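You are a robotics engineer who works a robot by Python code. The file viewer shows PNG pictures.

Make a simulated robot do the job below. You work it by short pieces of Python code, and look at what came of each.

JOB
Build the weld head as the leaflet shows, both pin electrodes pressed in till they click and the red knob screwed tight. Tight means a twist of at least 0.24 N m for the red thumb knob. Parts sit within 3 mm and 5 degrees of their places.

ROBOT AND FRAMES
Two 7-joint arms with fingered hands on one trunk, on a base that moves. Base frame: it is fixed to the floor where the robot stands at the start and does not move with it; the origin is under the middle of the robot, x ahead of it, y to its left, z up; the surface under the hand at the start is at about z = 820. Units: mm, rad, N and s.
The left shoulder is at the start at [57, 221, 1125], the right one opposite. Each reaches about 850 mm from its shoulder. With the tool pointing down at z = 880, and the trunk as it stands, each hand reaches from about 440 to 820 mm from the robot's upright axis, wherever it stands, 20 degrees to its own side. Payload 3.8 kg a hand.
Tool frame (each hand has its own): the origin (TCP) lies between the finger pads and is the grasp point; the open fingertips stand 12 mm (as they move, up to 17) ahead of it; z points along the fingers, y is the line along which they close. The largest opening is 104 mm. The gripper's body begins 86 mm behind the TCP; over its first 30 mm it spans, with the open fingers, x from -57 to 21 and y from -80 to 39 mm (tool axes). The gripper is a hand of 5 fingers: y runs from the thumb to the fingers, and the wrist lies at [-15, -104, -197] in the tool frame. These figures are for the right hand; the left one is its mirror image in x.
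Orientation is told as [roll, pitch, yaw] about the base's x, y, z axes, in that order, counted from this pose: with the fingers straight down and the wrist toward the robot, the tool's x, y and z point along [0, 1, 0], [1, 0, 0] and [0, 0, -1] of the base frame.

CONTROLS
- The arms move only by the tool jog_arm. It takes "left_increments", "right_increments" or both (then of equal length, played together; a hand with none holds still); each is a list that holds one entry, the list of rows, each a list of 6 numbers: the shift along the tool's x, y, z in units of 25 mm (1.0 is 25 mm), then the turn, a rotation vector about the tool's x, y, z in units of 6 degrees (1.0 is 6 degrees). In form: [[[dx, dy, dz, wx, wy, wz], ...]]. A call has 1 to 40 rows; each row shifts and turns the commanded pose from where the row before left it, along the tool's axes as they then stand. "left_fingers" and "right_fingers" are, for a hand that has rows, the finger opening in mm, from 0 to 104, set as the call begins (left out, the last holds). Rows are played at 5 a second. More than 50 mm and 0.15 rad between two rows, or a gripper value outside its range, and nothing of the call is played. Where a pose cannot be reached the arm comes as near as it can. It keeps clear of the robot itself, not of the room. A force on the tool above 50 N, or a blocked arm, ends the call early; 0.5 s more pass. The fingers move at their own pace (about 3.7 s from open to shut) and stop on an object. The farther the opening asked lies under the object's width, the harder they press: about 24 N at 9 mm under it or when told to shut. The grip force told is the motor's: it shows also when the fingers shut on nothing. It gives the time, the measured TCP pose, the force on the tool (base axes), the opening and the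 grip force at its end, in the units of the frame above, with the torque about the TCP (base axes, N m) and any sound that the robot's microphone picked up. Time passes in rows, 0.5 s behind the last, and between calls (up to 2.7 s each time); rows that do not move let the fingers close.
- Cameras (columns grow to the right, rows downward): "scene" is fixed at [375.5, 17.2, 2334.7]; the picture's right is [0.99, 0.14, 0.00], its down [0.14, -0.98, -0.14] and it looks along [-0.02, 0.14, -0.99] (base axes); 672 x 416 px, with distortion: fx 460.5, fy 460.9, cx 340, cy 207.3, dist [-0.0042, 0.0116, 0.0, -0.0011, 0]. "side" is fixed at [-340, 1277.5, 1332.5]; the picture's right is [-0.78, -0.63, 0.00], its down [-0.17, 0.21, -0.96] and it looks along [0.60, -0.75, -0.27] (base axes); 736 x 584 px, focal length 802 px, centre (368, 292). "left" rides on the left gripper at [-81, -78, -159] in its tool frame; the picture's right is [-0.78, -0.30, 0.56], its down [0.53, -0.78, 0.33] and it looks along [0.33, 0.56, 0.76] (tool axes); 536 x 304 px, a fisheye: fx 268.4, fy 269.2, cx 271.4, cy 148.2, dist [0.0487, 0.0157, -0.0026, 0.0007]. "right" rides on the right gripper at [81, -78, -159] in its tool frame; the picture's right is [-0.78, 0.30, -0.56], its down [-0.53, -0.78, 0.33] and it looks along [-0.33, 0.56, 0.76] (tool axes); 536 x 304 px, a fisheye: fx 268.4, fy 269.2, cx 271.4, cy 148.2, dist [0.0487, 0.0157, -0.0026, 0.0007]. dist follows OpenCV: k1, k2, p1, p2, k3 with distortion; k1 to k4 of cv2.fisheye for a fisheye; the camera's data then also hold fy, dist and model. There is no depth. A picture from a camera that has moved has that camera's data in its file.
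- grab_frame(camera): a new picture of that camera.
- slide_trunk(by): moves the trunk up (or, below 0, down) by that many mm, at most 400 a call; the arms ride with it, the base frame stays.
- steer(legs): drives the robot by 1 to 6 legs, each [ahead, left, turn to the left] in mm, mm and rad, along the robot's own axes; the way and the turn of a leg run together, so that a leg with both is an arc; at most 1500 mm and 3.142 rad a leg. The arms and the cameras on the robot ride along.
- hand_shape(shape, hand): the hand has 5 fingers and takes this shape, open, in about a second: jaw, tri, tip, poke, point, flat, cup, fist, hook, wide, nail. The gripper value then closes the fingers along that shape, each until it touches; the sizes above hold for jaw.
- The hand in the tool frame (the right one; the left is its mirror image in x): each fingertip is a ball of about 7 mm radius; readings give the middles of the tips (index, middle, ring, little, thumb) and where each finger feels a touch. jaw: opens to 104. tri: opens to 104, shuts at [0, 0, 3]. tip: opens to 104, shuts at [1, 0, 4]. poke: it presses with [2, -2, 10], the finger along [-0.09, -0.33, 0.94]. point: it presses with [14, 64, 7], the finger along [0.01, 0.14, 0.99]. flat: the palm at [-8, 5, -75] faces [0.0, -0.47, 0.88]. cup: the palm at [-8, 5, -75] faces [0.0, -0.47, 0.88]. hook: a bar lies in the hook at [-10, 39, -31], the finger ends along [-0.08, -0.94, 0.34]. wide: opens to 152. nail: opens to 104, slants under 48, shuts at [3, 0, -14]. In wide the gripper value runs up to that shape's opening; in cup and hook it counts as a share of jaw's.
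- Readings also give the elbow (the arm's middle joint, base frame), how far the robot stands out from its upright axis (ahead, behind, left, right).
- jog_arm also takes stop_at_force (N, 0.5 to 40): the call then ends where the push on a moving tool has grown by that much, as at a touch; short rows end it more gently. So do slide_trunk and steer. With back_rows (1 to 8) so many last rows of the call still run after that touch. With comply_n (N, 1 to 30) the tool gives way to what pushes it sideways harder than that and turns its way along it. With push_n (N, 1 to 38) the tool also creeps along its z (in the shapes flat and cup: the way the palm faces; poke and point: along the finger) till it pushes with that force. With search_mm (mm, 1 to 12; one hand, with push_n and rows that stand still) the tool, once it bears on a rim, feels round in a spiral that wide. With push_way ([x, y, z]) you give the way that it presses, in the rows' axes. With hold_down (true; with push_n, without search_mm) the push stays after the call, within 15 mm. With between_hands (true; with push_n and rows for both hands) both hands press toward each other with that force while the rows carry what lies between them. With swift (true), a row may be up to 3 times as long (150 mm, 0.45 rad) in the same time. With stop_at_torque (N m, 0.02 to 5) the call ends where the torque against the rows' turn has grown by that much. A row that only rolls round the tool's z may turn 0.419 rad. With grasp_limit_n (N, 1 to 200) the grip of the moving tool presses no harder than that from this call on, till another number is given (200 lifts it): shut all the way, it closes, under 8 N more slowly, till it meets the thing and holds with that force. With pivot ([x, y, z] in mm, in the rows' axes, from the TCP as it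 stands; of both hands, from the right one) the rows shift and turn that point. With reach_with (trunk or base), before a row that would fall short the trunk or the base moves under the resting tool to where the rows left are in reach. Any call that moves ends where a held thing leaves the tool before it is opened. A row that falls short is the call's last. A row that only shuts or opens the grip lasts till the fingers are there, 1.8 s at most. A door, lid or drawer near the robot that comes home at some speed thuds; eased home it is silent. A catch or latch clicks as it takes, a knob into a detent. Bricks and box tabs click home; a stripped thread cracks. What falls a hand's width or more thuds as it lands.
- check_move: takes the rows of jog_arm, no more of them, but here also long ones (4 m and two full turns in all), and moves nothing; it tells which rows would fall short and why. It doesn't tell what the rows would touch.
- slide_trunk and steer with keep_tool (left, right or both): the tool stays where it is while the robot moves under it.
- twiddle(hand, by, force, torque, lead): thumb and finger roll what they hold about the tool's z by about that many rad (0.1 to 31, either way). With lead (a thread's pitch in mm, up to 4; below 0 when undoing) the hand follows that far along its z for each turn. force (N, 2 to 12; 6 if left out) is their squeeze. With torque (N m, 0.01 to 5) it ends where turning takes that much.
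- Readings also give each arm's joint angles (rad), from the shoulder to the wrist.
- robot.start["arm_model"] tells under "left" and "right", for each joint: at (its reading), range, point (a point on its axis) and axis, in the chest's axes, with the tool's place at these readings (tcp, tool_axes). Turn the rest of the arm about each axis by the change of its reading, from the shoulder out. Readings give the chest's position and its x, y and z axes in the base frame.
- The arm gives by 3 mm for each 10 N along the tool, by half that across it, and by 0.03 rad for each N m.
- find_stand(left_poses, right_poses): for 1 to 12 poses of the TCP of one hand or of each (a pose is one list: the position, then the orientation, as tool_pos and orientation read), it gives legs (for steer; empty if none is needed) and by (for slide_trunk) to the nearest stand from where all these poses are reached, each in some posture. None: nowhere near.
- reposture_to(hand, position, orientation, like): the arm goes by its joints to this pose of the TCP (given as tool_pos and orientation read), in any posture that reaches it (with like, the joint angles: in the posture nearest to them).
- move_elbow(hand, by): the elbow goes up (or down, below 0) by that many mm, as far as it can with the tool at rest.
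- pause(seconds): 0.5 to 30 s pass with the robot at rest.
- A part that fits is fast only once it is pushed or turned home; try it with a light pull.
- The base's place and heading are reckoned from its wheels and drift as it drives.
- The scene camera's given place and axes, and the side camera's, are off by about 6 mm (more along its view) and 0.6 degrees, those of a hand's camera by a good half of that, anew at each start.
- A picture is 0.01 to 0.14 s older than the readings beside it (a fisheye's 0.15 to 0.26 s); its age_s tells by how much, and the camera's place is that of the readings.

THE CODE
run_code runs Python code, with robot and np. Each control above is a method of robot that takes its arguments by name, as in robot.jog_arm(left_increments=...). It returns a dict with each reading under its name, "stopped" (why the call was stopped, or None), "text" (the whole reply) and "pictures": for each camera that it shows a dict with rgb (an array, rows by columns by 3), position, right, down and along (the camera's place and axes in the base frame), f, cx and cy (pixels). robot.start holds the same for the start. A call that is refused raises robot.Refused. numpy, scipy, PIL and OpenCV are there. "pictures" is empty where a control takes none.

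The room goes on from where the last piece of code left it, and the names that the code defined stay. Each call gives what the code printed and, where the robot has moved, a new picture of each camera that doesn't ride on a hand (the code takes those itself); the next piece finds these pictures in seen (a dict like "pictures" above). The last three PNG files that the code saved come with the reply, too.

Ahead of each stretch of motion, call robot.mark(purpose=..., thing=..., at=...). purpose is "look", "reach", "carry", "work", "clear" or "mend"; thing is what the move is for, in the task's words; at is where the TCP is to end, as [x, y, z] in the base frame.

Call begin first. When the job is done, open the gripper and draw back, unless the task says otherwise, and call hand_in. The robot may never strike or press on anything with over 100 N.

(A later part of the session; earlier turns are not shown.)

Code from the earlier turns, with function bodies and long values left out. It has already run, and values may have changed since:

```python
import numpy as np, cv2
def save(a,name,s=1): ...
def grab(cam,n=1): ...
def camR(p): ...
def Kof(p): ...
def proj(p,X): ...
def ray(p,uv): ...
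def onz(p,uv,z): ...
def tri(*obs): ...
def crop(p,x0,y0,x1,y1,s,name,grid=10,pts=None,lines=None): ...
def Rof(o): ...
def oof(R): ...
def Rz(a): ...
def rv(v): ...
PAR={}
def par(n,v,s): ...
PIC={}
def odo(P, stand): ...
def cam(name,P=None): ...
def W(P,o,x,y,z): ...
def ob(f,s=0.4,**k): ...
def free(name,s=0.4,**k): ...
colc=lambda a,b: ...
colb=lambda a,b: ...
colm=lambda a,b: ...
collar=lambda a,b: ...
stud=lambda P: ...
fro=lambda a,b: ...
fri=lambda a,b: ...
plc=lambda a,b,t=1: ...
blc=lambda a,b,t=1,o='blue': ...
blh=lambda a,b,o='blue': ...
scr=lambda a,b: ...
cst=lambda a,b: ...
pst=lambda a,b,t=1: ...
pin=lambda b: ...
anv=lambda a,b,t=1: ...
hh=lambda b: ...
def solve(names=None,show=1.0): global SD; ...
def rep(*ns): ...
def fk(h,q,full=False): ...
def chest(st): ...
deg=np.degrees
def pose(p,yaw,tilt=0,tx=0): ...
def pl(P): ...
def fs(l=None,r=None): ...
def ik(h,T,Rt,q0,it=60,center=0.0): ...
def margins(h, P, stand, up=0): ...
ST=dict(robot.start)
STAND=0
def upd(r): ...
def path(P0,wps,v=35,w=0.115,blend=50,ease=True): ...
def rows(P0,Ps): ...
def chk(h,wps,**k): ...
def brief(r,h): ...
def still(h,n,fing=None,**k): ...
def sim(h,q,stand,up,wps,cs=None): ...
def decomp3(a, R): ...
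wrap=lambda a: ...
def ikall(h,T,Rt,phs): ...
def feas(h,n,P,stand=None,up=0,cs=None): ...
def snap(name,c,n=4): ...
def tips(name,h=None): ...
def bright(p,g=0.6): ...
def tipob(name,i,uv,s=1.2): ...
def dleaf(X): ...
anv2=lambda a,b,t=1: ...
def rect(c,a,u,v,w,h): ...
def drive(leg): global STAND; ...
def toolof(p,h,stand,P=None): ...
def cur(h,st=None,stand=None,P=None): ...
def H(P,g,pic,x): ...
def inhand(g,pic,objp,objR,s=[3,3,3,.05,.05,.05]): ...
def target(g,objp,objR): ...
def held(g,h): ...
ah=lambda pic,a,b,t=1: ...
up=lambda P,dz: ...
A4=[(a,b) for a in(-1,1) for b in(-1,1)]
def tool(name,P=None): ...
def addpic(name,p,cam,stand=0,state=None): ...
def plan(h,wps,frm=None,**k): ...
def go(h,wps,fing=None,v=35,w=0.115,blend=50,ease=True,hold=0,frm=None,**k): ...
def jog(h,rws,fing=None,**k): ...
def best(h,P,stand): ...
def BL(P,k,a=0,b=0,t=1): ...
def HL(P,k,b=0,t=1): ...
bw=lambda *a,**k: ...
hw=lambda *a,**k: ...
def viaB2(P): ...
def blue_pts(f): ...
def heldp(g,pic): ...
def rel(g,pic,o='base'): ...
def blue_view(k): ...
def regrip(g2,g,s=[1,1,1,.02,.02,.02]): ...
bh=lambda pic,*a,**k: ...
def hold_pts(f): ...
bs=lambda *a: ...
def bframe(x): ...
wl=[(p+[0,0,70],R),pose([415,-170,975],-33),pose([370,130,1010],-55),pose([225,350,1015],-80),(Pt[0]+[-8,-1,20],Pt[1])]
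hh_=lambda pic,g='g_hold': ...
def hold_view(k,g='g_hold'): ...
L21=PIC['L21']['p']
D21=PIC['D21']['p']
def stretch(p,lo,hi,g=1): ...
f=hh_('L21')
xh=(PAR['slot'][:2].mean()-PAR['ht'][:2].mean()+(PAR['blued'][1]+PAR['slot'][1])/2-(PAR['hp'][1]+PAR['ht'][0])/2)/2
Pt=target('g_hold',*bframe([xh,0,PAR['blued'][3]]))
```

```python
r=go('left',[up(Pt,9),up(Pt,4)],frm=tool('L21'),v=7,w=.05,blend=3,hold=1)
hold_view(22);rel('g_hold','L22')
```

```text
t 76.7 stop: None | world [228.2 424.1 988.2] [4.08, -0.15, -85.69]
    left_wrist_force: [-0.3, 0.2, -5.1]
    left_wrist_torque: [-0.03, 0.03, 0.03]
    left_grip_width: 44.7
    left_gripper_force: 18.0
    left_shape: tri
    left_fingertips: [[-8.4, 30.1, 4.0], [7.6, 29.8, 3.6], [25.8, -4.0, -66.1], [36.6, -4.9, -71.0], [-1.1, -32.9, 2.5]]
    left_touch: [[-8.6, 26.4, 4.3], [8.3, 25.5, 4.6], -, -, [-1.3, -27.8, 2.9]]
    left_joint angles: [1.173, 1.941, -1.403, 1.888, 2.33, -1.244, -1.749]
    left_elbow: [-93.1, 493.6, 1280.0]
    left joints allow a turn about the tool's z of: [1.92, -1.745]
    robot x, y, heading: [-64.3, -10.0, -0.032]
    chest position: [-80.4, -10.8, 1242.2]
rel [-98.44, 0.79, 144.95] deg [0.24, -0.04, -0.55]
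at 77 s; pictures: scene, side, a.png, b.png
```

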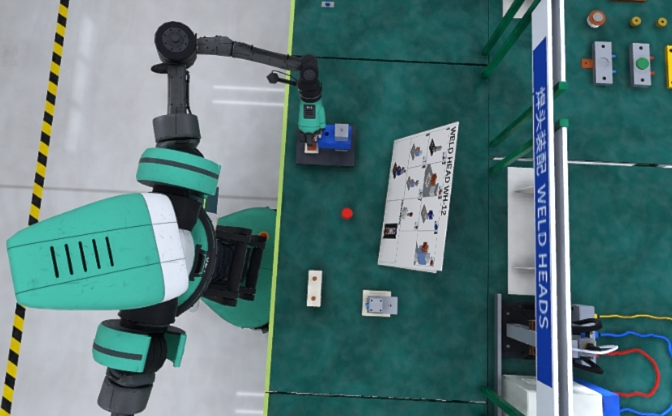

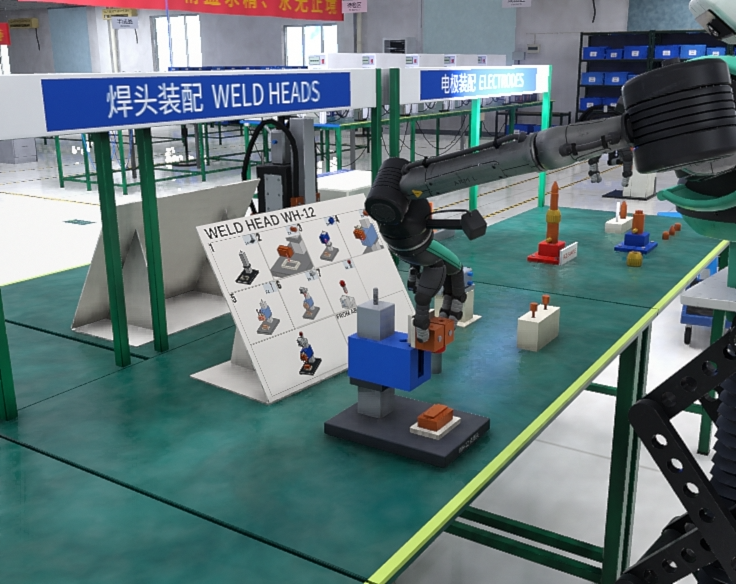

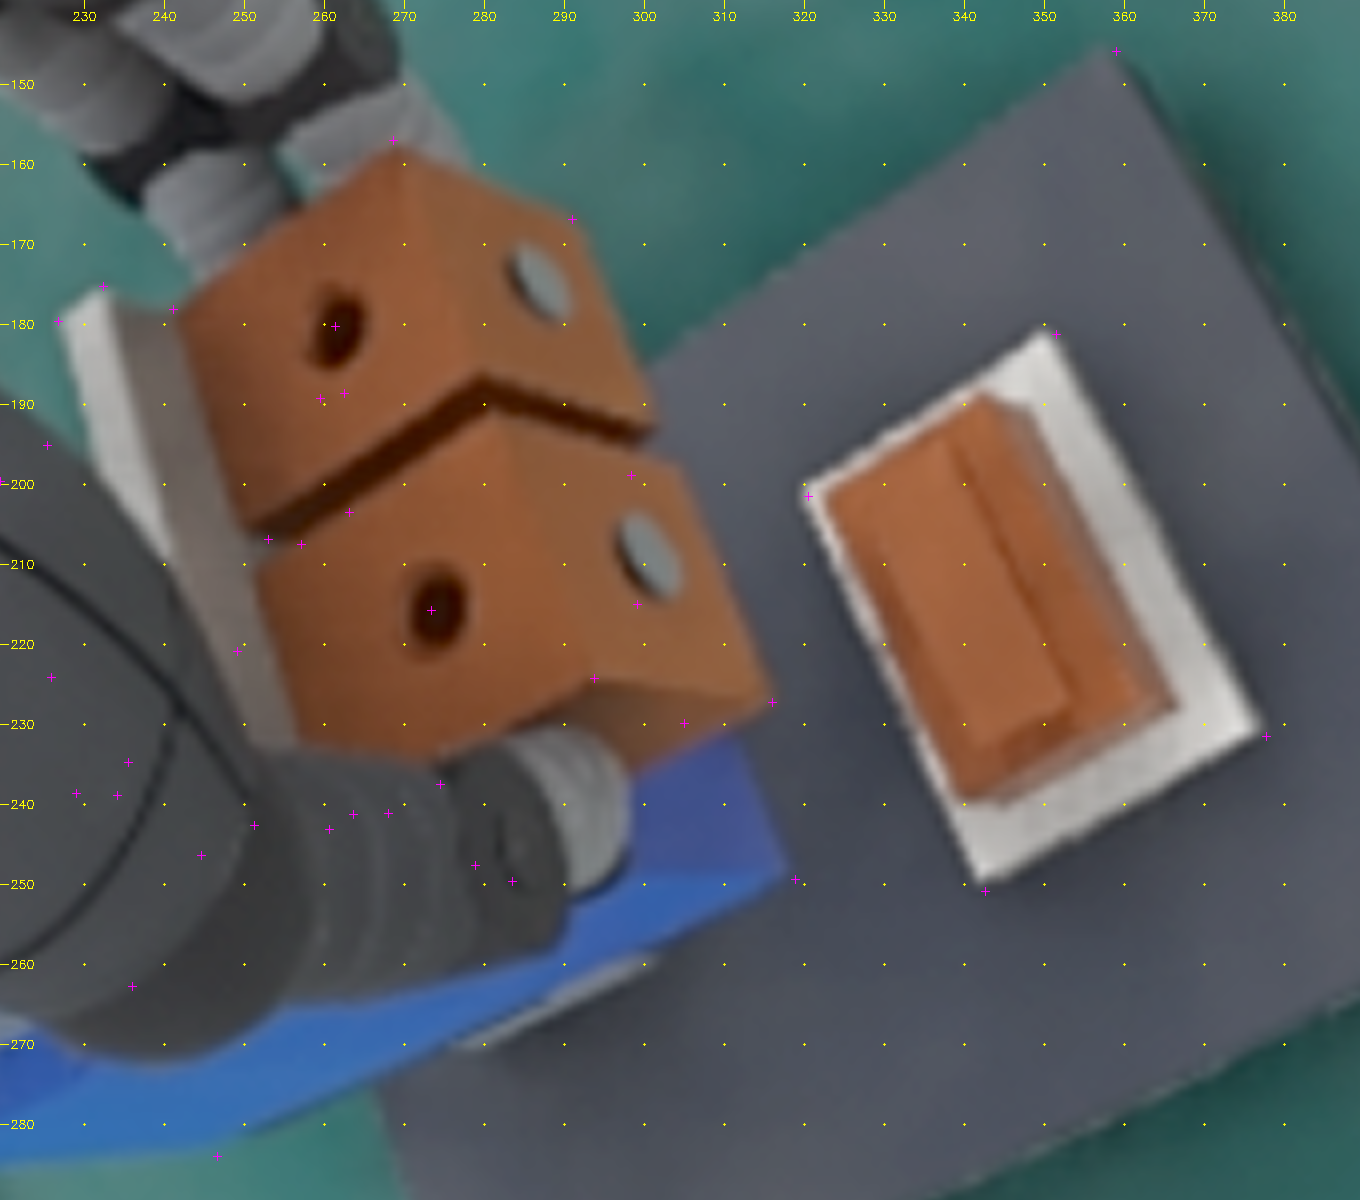

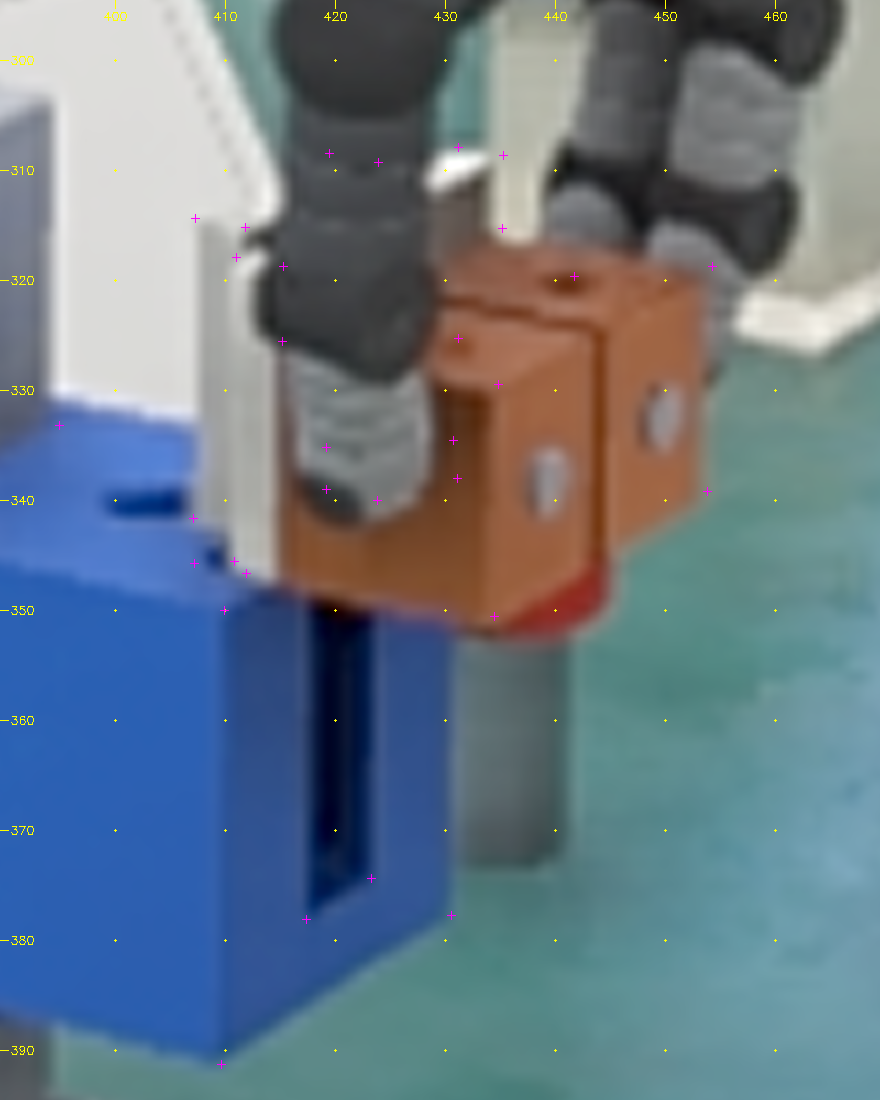

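```python
f=hh_('L22')
ob(f('cf',1,1),D22=(434.1,330.2));ob(f('cf',-1,1),D22=(453.6,319.6));ob(f('cf',1,0),D22=(434,351.7));ob(f('cf',-1,0),D22=(453.3,340.3));ob(f('cb',1,0),D22=(414.8,347.6));ob(f('p1',1,0),D22=(410.5,346.7));ob(f('t1',1,0),D22=(407.1,342.5));ob(f('p0',-1,1),D22=(434.4,309.3))
ob(fro(-1,-1),L22=(350.2,180.5));ob(fro(-1,1),L22=(377.1,230.6));ob(fro(1,1),L22=(341.8,250.2));ob(fro(1,-1),L22=(319.1,200.6));ob(plc(-1,-1),.6,L22=(357.8,145));ob(bs('c',-1,1,0),L22=(318.5,248.6))
solve(show=1.7); rep('n_L22');rel('g_hold','L22')
Pt=target('g_hold',*bframe([xh,0,PAR['blued'][3]]));P0=tool('L22');print(Pt[0]-P0[0],deg(oof(Pt[1])))
Ps=path(P0,[up(Pt,2.5),up(Pt,-6)],v=1.7,blend=0,ease=False)+path(up(Pt,-6),[up(Pt,-42)],v=5,ease=False)+path(up(Pt,-42),[up(Pt,-53)],v=3,ease=False)
r=upd(robot.jog_arm(left_increments=[rows(P0,Ps)],stop_at_force=5)); brief(r,'left')
```

```text
chi2 489.2 n 1040
n_L22 [ 0.357  0.701  0.158 -0.001  0.002 -0.   ] +- [0.474 0.478 0.467 0.002 0.002 0.002]
rel [-98.38, 1.75, 143.88] deg [0.27, 0.1, -0.6]
[-0.1 -1.2 -4.7] [  4.1  -0.2 -85.5]
t 81.1 stop: stopped in row 19 (left hand): the force on the tool changed by as much as was asked; the commanded pose now lies on the row's line, as far along as the tool got | world [229.  423.1 933.6] [4.5, 0.06, -85.63]
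    left_wrist_force: [-2.6, -1.7, -0.7]
    left_wrist_torque: [0.0, 0.07, 0.04]
    left_grip_width: 45.0
    left_gripper_force: 18.7
    left_shape: tri
    left_fingertips: [[-8.4, 30.1, 4.0], [7.6, 29.8, 3.6], [25.8, -4.0, -66.1], [36.6, -4.9, -71.0], [-1.1, -32.9, 2.5]]
    left_touch: [[-8.6, 26.5, 3.8], [7.8, 26.2, 4.4], -, -, [-1.7, -28.5, 3.1]]
    left_joint angles: [1.129, 1.88, -1.51, 1.852, 2.327, -1.117, -1.838]
    left_elbow: [-75.1, 497.8, 1272.2]
    left joints allow a turn about the tool's z of: [1.92, -1.92]
    robot x, y, heading: [-64.4, -10.0, -0.032]
    chest position: [-81.0, -10.1, 1241.9]
    stopped in row 19 (left hand): the force on the tool changed by as much as was asked; the commanded pose now lies on the row's line, as far along as the tool got
at 81 s; pictures: scene, side
```

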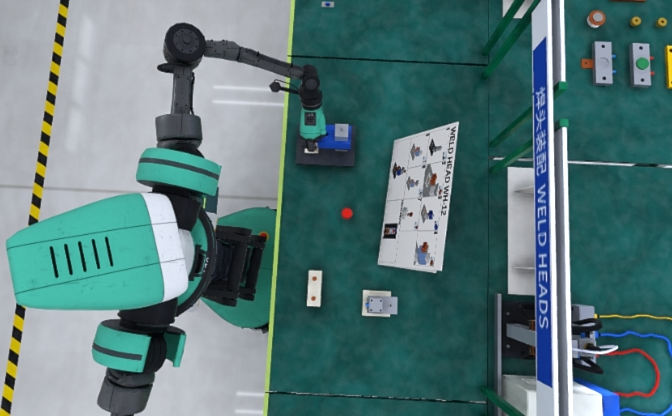

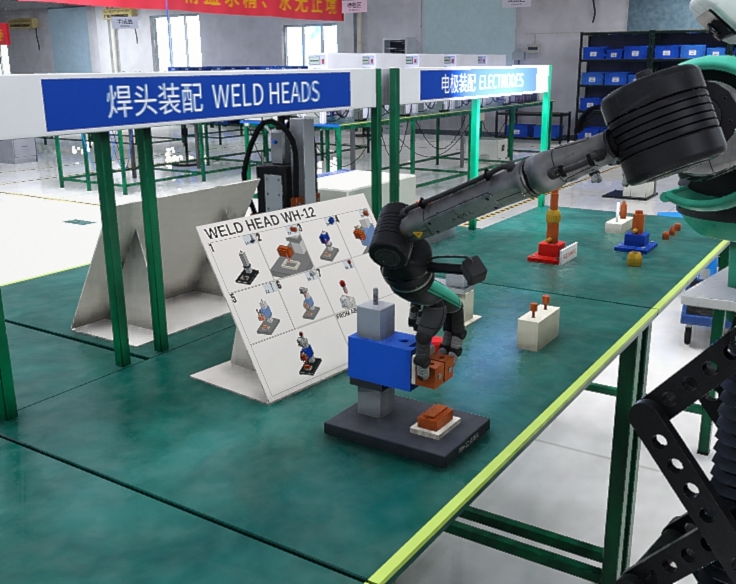

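```python
par('hseat',np.zeros(6),[.5,.5,.8,.01,.02,.015])
def hsW(P,x):
    b=P['bseat'];h=P['hseat'];y=rv(h[3:])@np.array(x,float)+h[:3]+[xh,0,P['slot'][4]]
    return W(P,'base',*(rv(b[3:])@y+b[:3]+[0,0,P['collar'][1]]))
hs=lambda *a:(lambda P:hsW(P,HL(P,*a)))
L23=snap('L23','left',8);D23=grab('side',12);addpic('D23',D23,'side',STAND,dict(ST))
crop(bright(D23,.7),390,325,470,405,10,'b.png',10,proj(cam('D23'),hold_pts(hs)))
crop(bright(L23,.65),200,130,400,290,5,'a.png',10,proj(cam('L23'),hold_pts(hs)))
def pinpose(b,yaw=-80):
    P=pose(pin(b)(PAR)+[0,0,-2],yaw);return P[0]-1.4*P[1][:,1],P[1]
Pp=pinpose(1);print(Pp[0])
p,R=cur('left')
wl=[(p+[-6,0,50],R),pose([240,300,1000],-82),pose(Pp[0]+[-3,25,75],-80),up(Pp,40)]
chk('left',wl+[Pp,up(Pp,90)],v=38,blend=35)
```

```text
[303.5 -11.9 900.3]
19 rows: every row is in reach
left fingertips at the last pose, as now bent (base frame): [[303.0, -42.0, 990.0], [320.0, -39.0, 990.0], [331.0, -2.0, 1060.0], [342.0, 1.0, 1065.0], [300.0, 21.0, 991.0]]
at 81 s; pictures: scene, side, b.png, a.png
```

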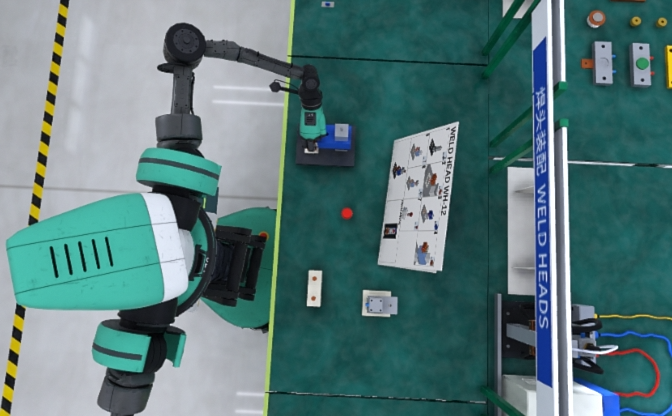

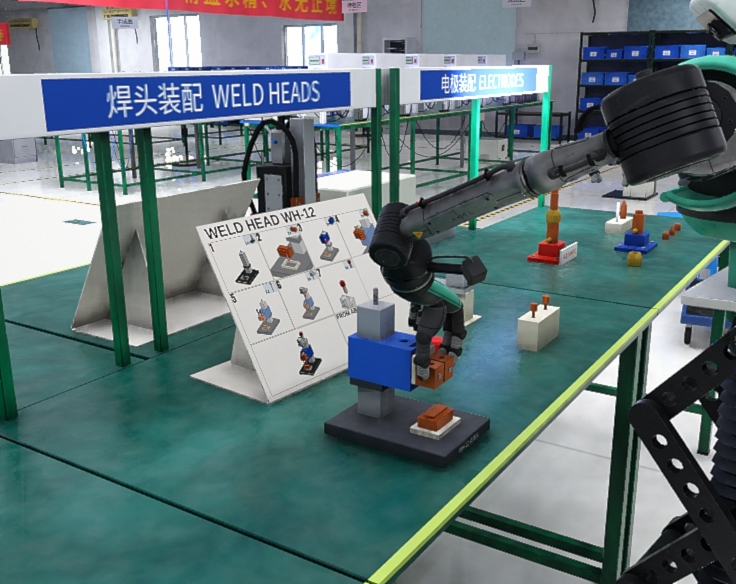

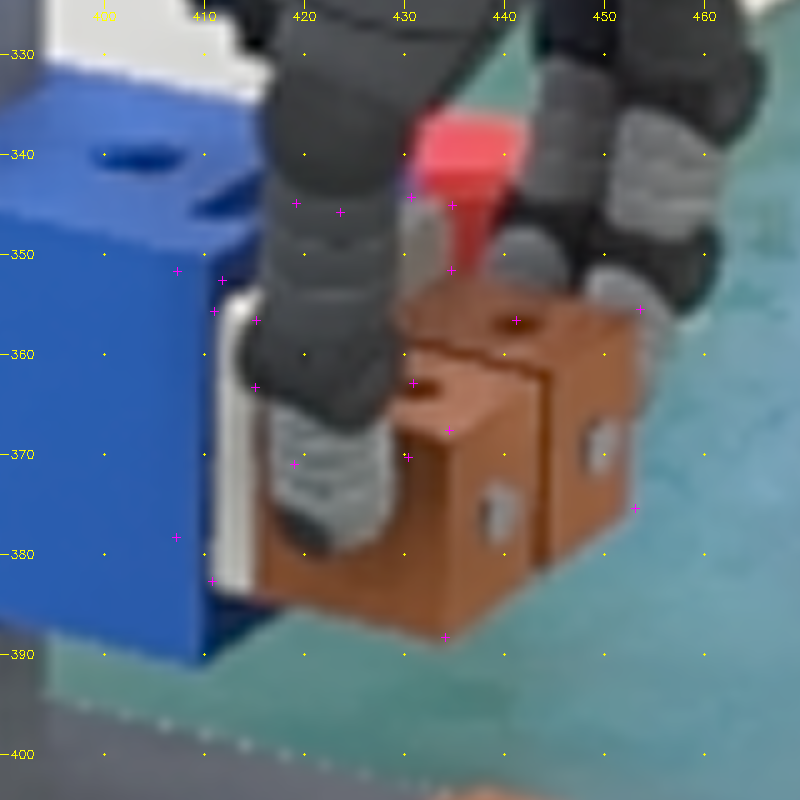

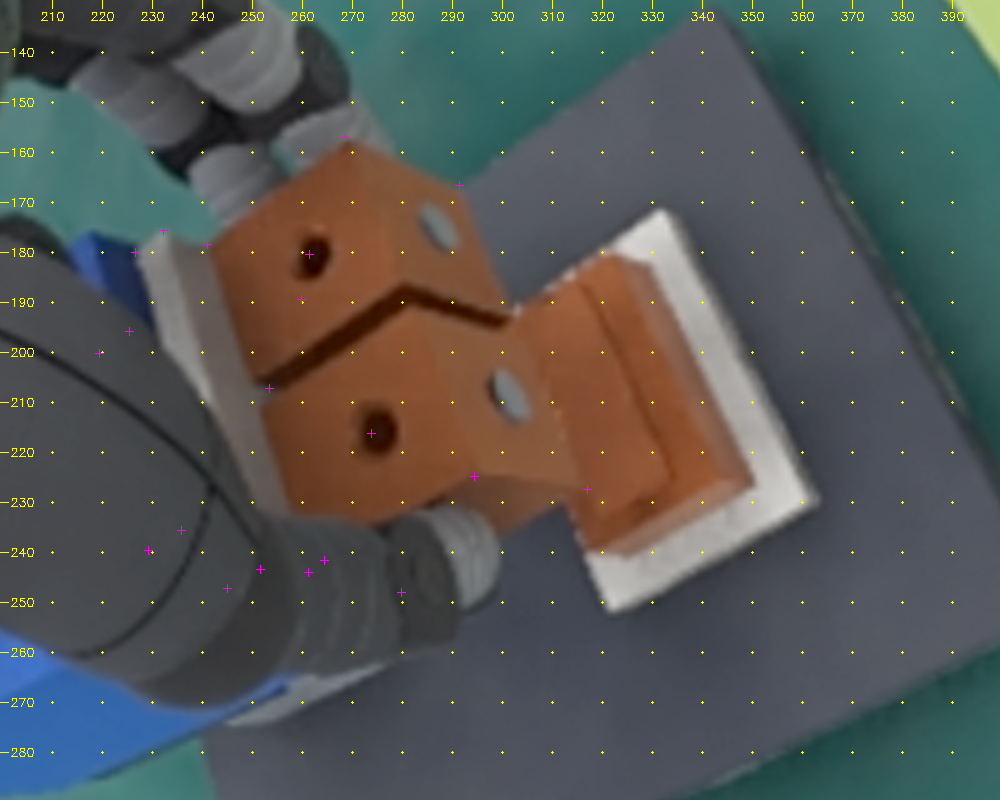

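```python
robot.mark(purpose='clear',thing='electrode holder',at=(p+[-6,0,50]).tolist())
r=still('left',1,fing=66)
p,R=cur('left')
r=go('left',[(p+[-5,0,42],R)],v=22)
robot.mark(purpose='reach',thing='first pin electrode',at=Pp[0].tolist())
r=go('left',wl[1:],v=38,blend=35,fing=30,hold=1)
L24=snap('L24','left',8);D24=grab('side',12);addpic('D24',D24,'side',STAND,dict(ST))
X=[pst(a,b,t)(PAR) for a,b in A4 for t in(0,1)]+[pin(b)(PAR) for b in(-1,1)]+list(tips('L24'))
crop(bright(L24,.8),215,115,375,285,6,'a.png',10,proj(cam('L24'),X))
crop(bright(D24,.7),395,330,465,400,13,'b.png',5,proj(cam('D24'),hold_pts(hs)))
crop(bright(D24,.7),495,240,575,360,7,'c.png',10,proj(cam('D24'),X))
```

```text
t 82.6 stop: None | world [228.9 422.3 933.8] [4.57, -0.06, -85.7]
    left_wrist_force: [0.6, 0.1, -0.1]
    left_mean force: [-0.89, -0.27, -0.12]
    left_wrist_torque: [-0.02, 0.05, 0.01]
    left_grip_width: 68.3
    left_gripper_force: 0.2
    left_shape: tri
    left_fingertips: [[-9.4, 40.3, 3.7], [8.5, 39.8, 3.9], [24.5, -6.1, -56.5], [37.8, -8.1, -63.9], [0.4, -41.5, 3.1]]
    left_joint angles: [1.129, 1.878, -1.51, 1.848, 2.327, -1.117, -1.84]
    left_elbow: [-75.1, 497.8, 1272.2]
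    left joints allow a turn about the tool's z of: [1.92, -1.92]
    robot x, y, heading: [-64.3, -10.0, -0.032]
    chest position: [-80.5, -10.1, 1242.0]
t 83.8 stop: None | world [223.2 423.6 974.6] [4.53, -0.04, -85.68]
    left_wrist_force: [0.3, -0.5, 0.6]
    left_wrist_torque: [-0.03, -0.01, -0.01]
    left_grip_width: 68.3
    left_gripper_force: 0.1
    left_shape: tri
    left_fingertips: [[-9.4, 40.3, 3.7], [8.5, 39.8, 3.9], [24.7, -6.7, -56.7], [36.9, -8.8, -62.1], [0.4, -41.5, 3.1]]
    left_joint angles: [1.154, 1.946, -1.428, 1.899, 2.334, -1.203, -1.78]
    left_elbow: [-94.9, 495.2, 1283.1]
    left joints allow a turn about the tool's z of: [1.92, -1.745]
    robot x, y, heading: [-64.3, -10.0, -0.032]
    chest position: [-80.6, -10.2, 1242.0]
t 87.4 stop: None | world [305.2 -11.1 945.3] [-0.12, -0.4, -79.88]
    left_wrist_force: [0.4, -1.4, -0.2]
    left_wrist_torque: [-0.01, 0.06, 0.0]
    left_grip_width: 30.0
    left_gripper_force: 0.2
    left_shape: tri
    left_fingertips: [[-8.8, 22.4, 3.7], [9.4, 21.6, 3.9], [24.7, -6.7, -56.7], [36.0, -8.7, -61.3], [-0.1, -22.6, 3.4]]
    left_joint angles: [1.141, 0.819, -1.353, 2.063, 1.333, -0.953, -0.188]
    left_elbow: [171.2, 391.5, 1144.8]
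    left joints allow a turn about the tool's z of: [2.967, -1.745]
    robot x, y, heading: [-64.3, -10.0, -0.032]
    chest position: [-80.7, -10.9, 1242.1]
at 87 s; pictures: scene, side, a.png, b.png, c.png
```

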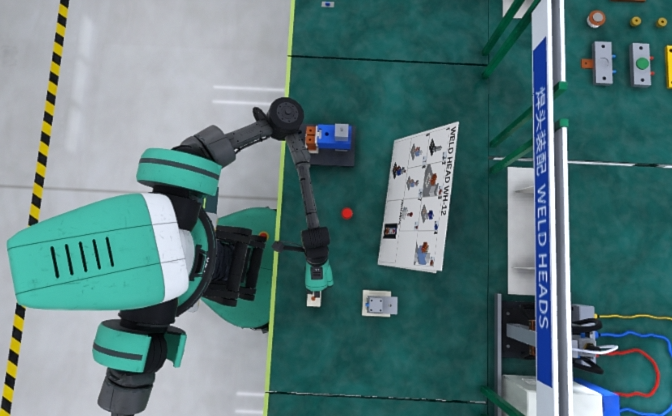

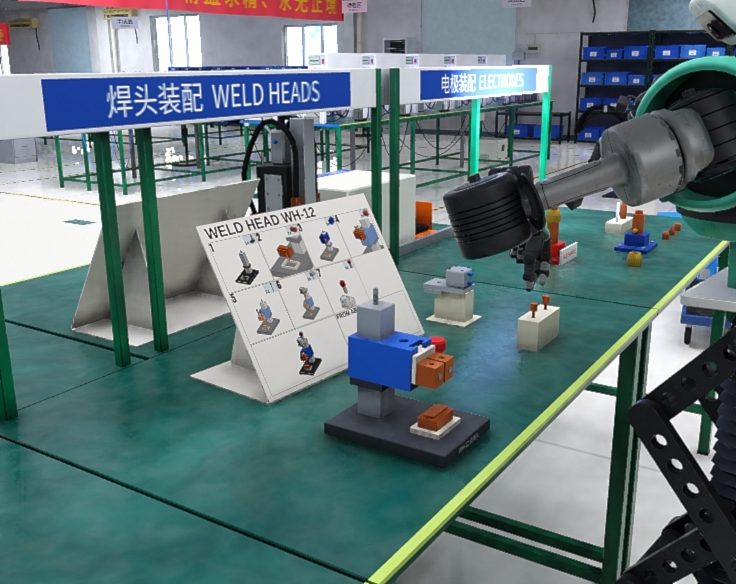

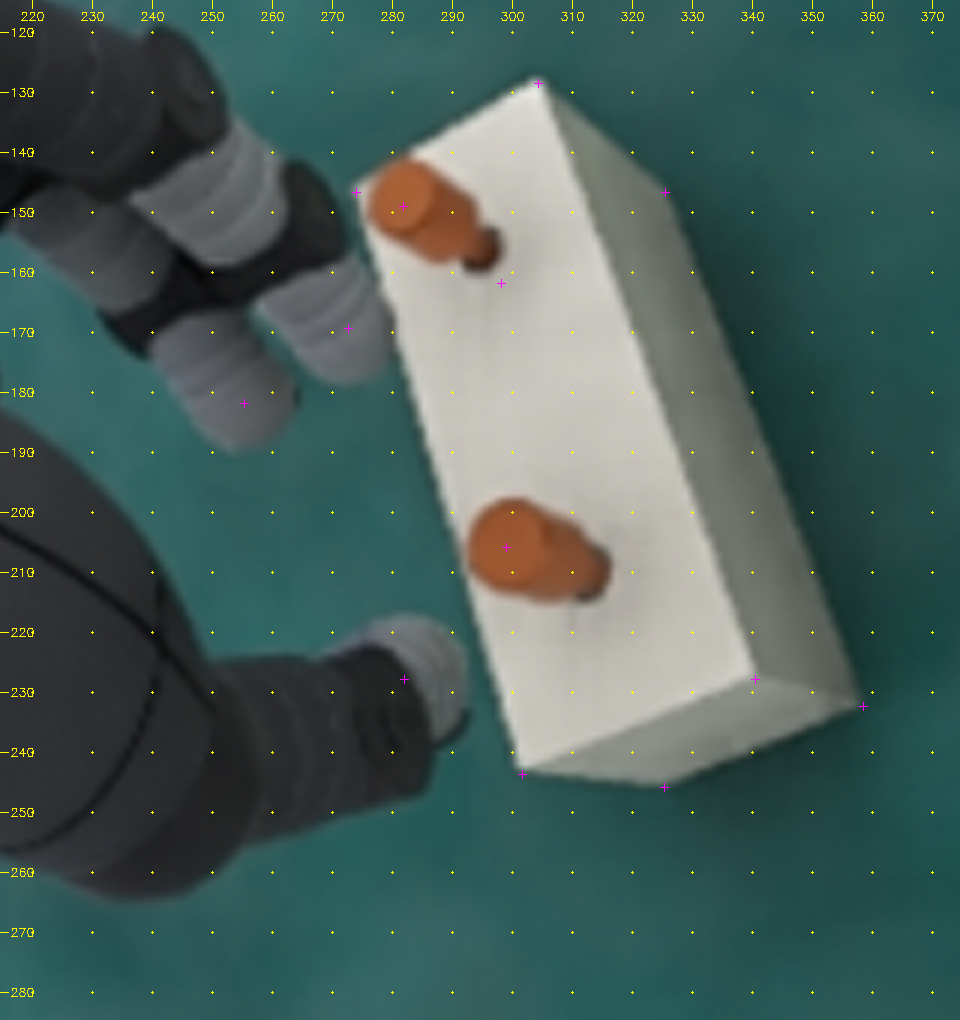

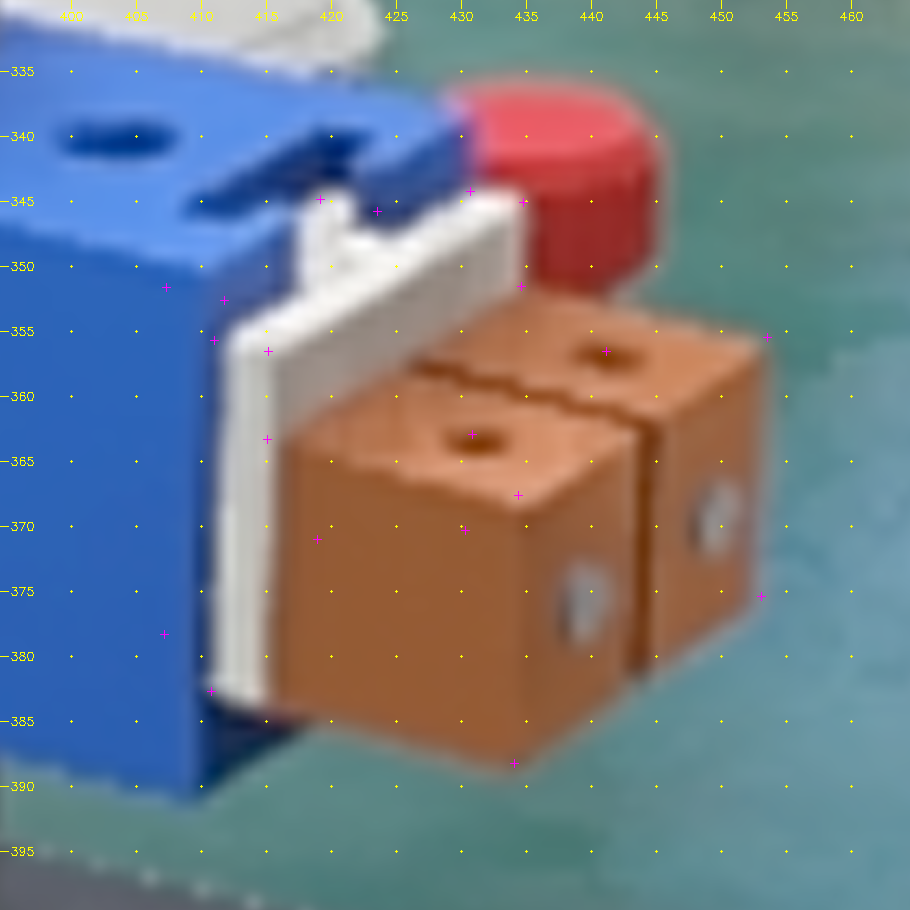

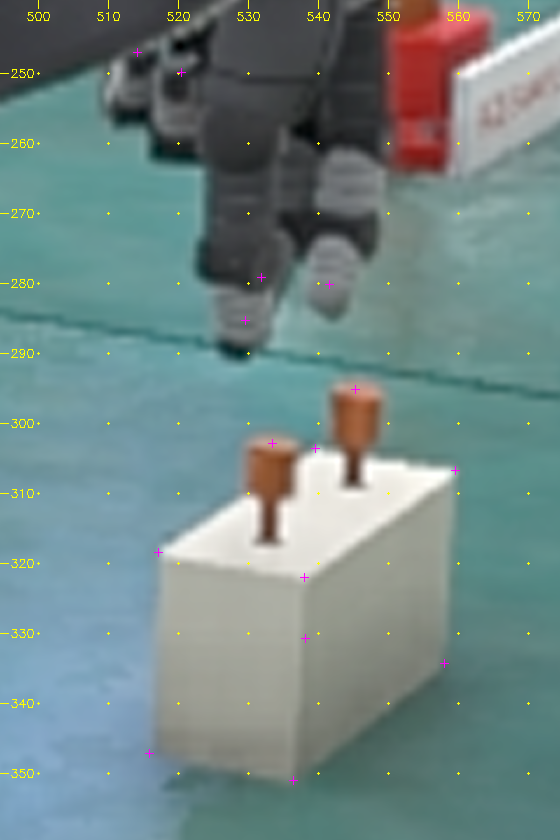

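```python
ob(pst(-1,-1),L24=(304.5,127.3));ob(pst(1,-1),L24=(274,145.3));ob(pst(-1,1),L24=(340.5,226.8));ob(pst(1,1),L24=(301,243));ob(pst(-1,1,0),.6,L24=(358,232));ob(pst(1,1,0),.6,L24=(325.3,245.8));ob(pin(1),L24=(299,205.2));ob(pin(-1),L24=(281.4,147.8))
tipob('L24',0,(272.6,169.7));tipob('L24',1,(255.6,181))
ob(hs('cf',1,1),D24=(434.6,368.6));ob(hs('cf',-1,1),D24=(453.7,356));ob(hs('cf',1,0),D24=(434,389.2));ob(hs('cf',-1,0),D24=(452.8,376.3));ob(hs('hole',1,1),D24=(431.1,363.5));ob(hs('hole',-1,1),D24=(441.3,357));ob(hs('cb',1,1),D24=(415.6,363.7));ob(hs('p0',-1,1),D24=(435.2,344.9));ob(hs('p1',1,1),D24=(411.5,355.7));ob(hs('p1',1,0),D24=(410.5,383.2));ob(hs('cb',1,0),D24=(414.9,384.2))
solve(show=1.7); rep('n_L24','hseat','pind','odo2')
Pp=pinpose(1);print(Pp[0],tool('L24')[0])
r=go('left',[up(Pp,18),Pp],frm=tool('L24'),fing=24,v=13,blend=8,hold=1)
L25=snap('L25','left',8)
X=[pst(a,b,t)(PAR) for a,b in A4 for t in(0,1)]+[pin(b)(PAR) for b in(-1,1)]+list(tips('L25'))
crop(bright(L25,.7),225,110,345,250,7,'a.png',10,proj(cam('L25'),X))
```

```text
chi2 504.4 n 1082
n_L24 [ 0.155  0.436  0.285 -0.001 -0.    -0.001] +- [0.5   0.506 0.61  0.002 0.002 0.002]
hseat [ 0.045  0.157 -0.558 -0.003 -0.02   0.002] +- [0.349 0.451 0.417 0.007 0.009 0.008]
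pind [29.945 82.773] +- [0.195 0.485]
odo2 [-3.685  0.359 -0.006] +- [0.875 1.034 0.002]
[303.5 -11.8 900.5] [305.5 -10.7 944.8]
t 88.9 stop: None | world [302.7 -12.9 899.9] [-0.28, 0.19, -79.89]
    left_wrist_force: [-0.6, 0.8, 0.1]
    left_wrist_torque: [-0.03, 0.04, 0.01]
    left_grip_width: 25.2
    left_gripper_force: 0.0
    left_shape: tri
    left_fingertips: [[-9.1, 19.3, 3.8], [9.1, 19.4, 4.2], [25.2, -7.2, -55.1], [36.0, -8.7, -61.3], [0.5, -20.1, 2.9]]
    left_joint angles: [1.086, 0.798, -1.419, 2.011, 1.26, -0.878, -0.209]
    left_elbow: [167.8, 389.8, 1129.9]
    left joints allow a turn about the tool's z of: [2.967, -2.793]
    robot x, y, heading: [-64.3, -10.0, -0.032]
    chest position: [-79.8, -10.1, 1243.5]
at 89 s; pictures: scene, side, a.png
```

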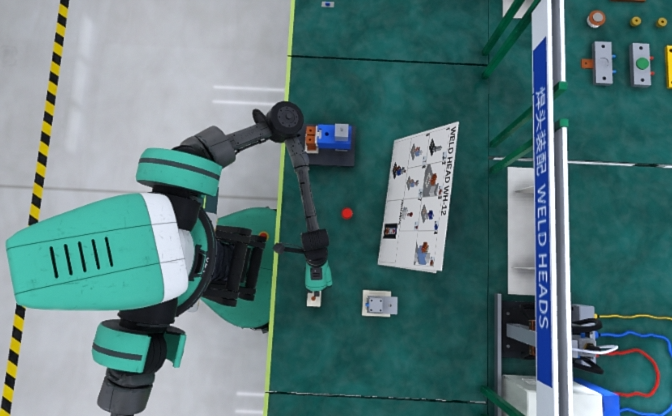

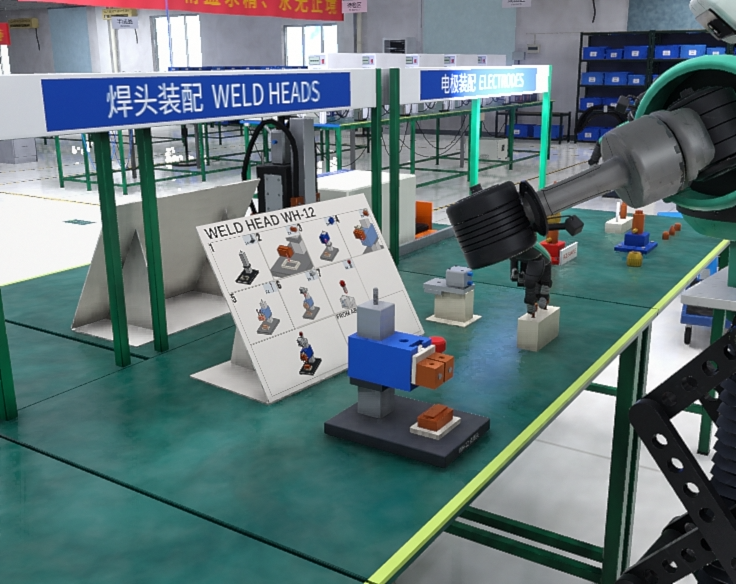

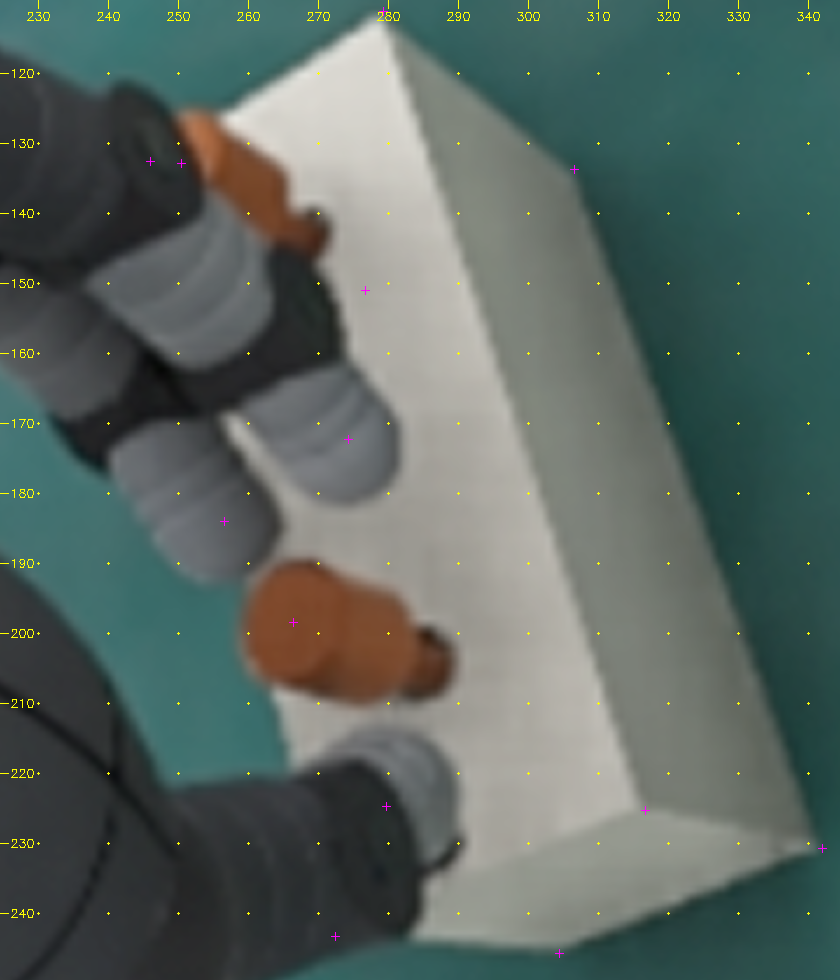

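```python
r=go('left',[(Pp[0]+[0,-.2,-.5],Pp[1])],fing=0,hold=3,grasp_limit_n=16)
L26=snap('L26','left',8)
X=[pst(a,b,t)(PAR) for a,b in A4 for t in(0,1)]+[pin(b)(PAR) for b in(-1,1)]+list(tips('L26'))
crop(bright(L26,.7),225,110,345,250,7,'a.png',10,proj(cam('L26'),X))
```

```text
t 90.2 stop: None | world [304.1 -10.9 899.1] [0.35, 0.19, -80.31]
    left_wrist_force: [0.4, 0.0, -0.1]
    left_mean force: [-0.14, -0.24, -0.18]
    left_wrist_torque: [-0.02, 0.0, 0.0]
    left_grip_width: 8.9
    left_gripper_force: 11.1
    left_shape: tri
    left_fingertips: [[-8.6, 9.3, 5.0], [8.9, 7.8, 2.6], [24.5, -6.7, -57.1], [35.9, -7.9, -63.1], [0.1, -12.4, 2.2]]
    left_touch: [[-6.1, 5.5, 4.5], [4.6, 4.7, 2.9], -, -, [-0.2, -5.7, 1.4]]
    left_joint angles: [1.086, 0.799, -1.419, 2.011, 1.26, -0.876, -0.223]
    left_elbow: [167.8, 389.8, 1129.9]
    left joints allow a turn about the tool's z of: [2.967, -2.793]
    robot x, y, heading: [-64.3, -10.0, -0.032]
    chest position: [-79.8, -10.1, 1243.5]
at 90 s; pictures: scene, side, a.png
```

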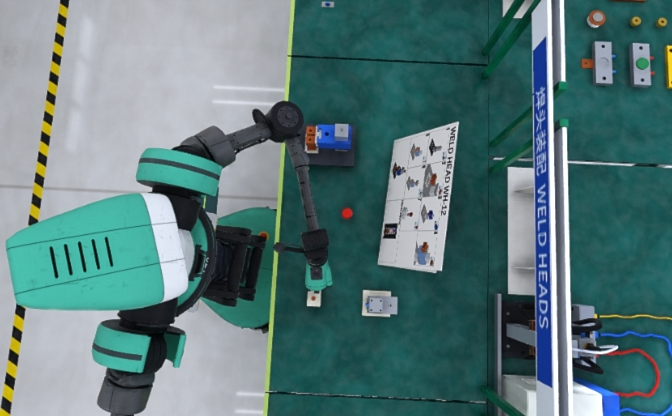

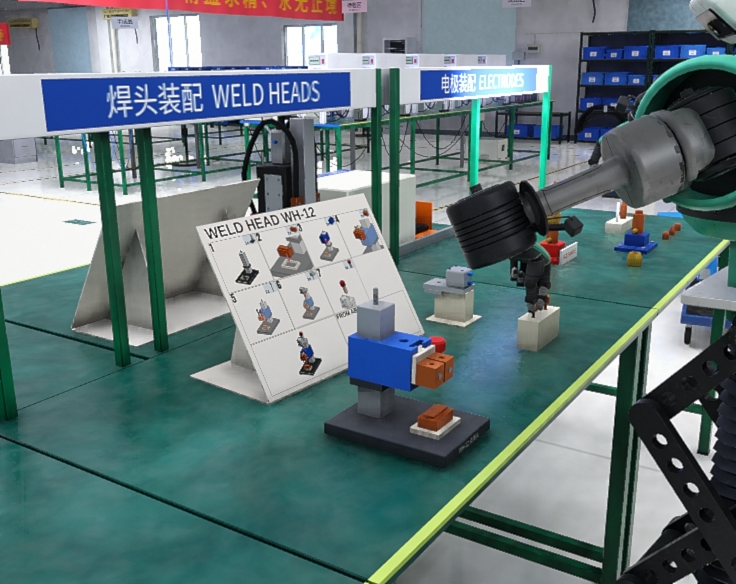

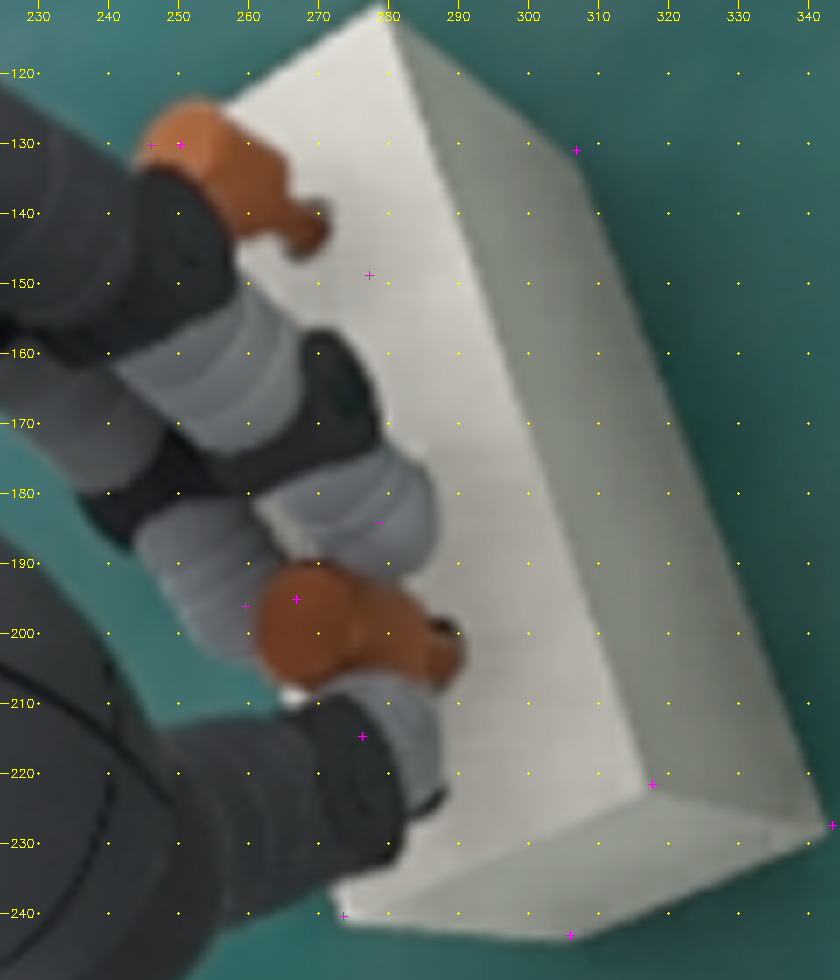

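```python
p,R=cur('left')
def holep(b): return hs('hole',b,1)(PAR)
hR=Rz(PAR['base'][2])@rv(PAR['bseat'][3:])@rv(PAR['hseat'][3:]);hax=hR[:,2];print(holep(-1),holep(1),hax*100)
Po=pose(holep(-1)+[-1,0,76+18],-84.5)
wl=[(p+[0,0,98],R),pose([250,280,1045],-83),up(Po,8),Po]
chk('left',wl+[up(Po,-80)],v=28,blend=26)
robot.mark(purpose='carry',thing='first pin electrode',at=(holep(-1)+[0,0,76]).tolist())
P0=cur('left')
Ps=path(P0,[up(P0,24)],v=8,ease=False);Ps+=path(Ps[-1],wl[:2]+[Po],v=30,blend=28)
r=upd(robot.jog_arm(left_increments=[rows(P0,Ps)+[[0.]*6]*2])); brief(r,'left')
L27=snap('L27','left',8);D27=grab('side',12);addpic('D27',D27,'side',STAND,dict(ST))
X=hold_pts(hs)+[fro(a,b)(PAR) for a,b in A4]+[bs('c',-1,b,1)(PAR) for b in(-1,1)]
crop(bright(L27,.7),245,160,375,275,9,'a.png',10,proj(cam('L27'),X))
crop(bright(D27,.7),400,275,480,395,9,'b.png',10,proj(cam('D27'),X))
```

```text
[226.4 410.4 940. ] [223.8 439.4 939.9] [ -2.1   0.  100. ]
25 rows: every row is in reach
left fingertips at the last pose, as now bent (base frame): [[217.0, 399.0, 948.0], [235.0, 402.0, 949.0], [249.0, 419.0, 1009.0], [260.0, 421.0, 1015.0], [224.0, 421.0, 950.0]]
t 95.1 stop: None | world [ 226.3  411.5 1032.2] [0.14, -0.16, -84.55]
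    left_wrist_force: [-0.4, 0.7, -1.2]
    left_mean force: [-0.04, -0.01, -0.47]
    left_wrist_torque: [0.02, 0.0, 0.02]
    left_grip_width: 7.8
    left_gripper_force: 10.8
    left_shape: tri
    left_fingertips: [[-8.6, 9.3, 5.0], [8.6, 8.9, 4.5], [25.0, -3.6, -65.7], [37.1, -4.8, -70.8], [-0.5, -10.7, 2.1]]
    left_touch: [[-5.9, 6.3, 4.0], [4.9, 5.0, 4.0], -, -, [-1.1, -5.7, 2.3]]
    left_joint angles: [1.164, 1.948, -1.267, 1.918, 2.346, -1.358, -1.587]
    left_elbow: [-94.3, 494.2, 1285.2]
    left joints allow a turn about the tool's z of: [1.222, -1.396]
    robot x, y, heading: [-64.3, -10.0, -0.032]
    chest position: [-80.0, -10.3, 1241.6]
at 95 s; pictures: scene, side, a.png, b.png
```

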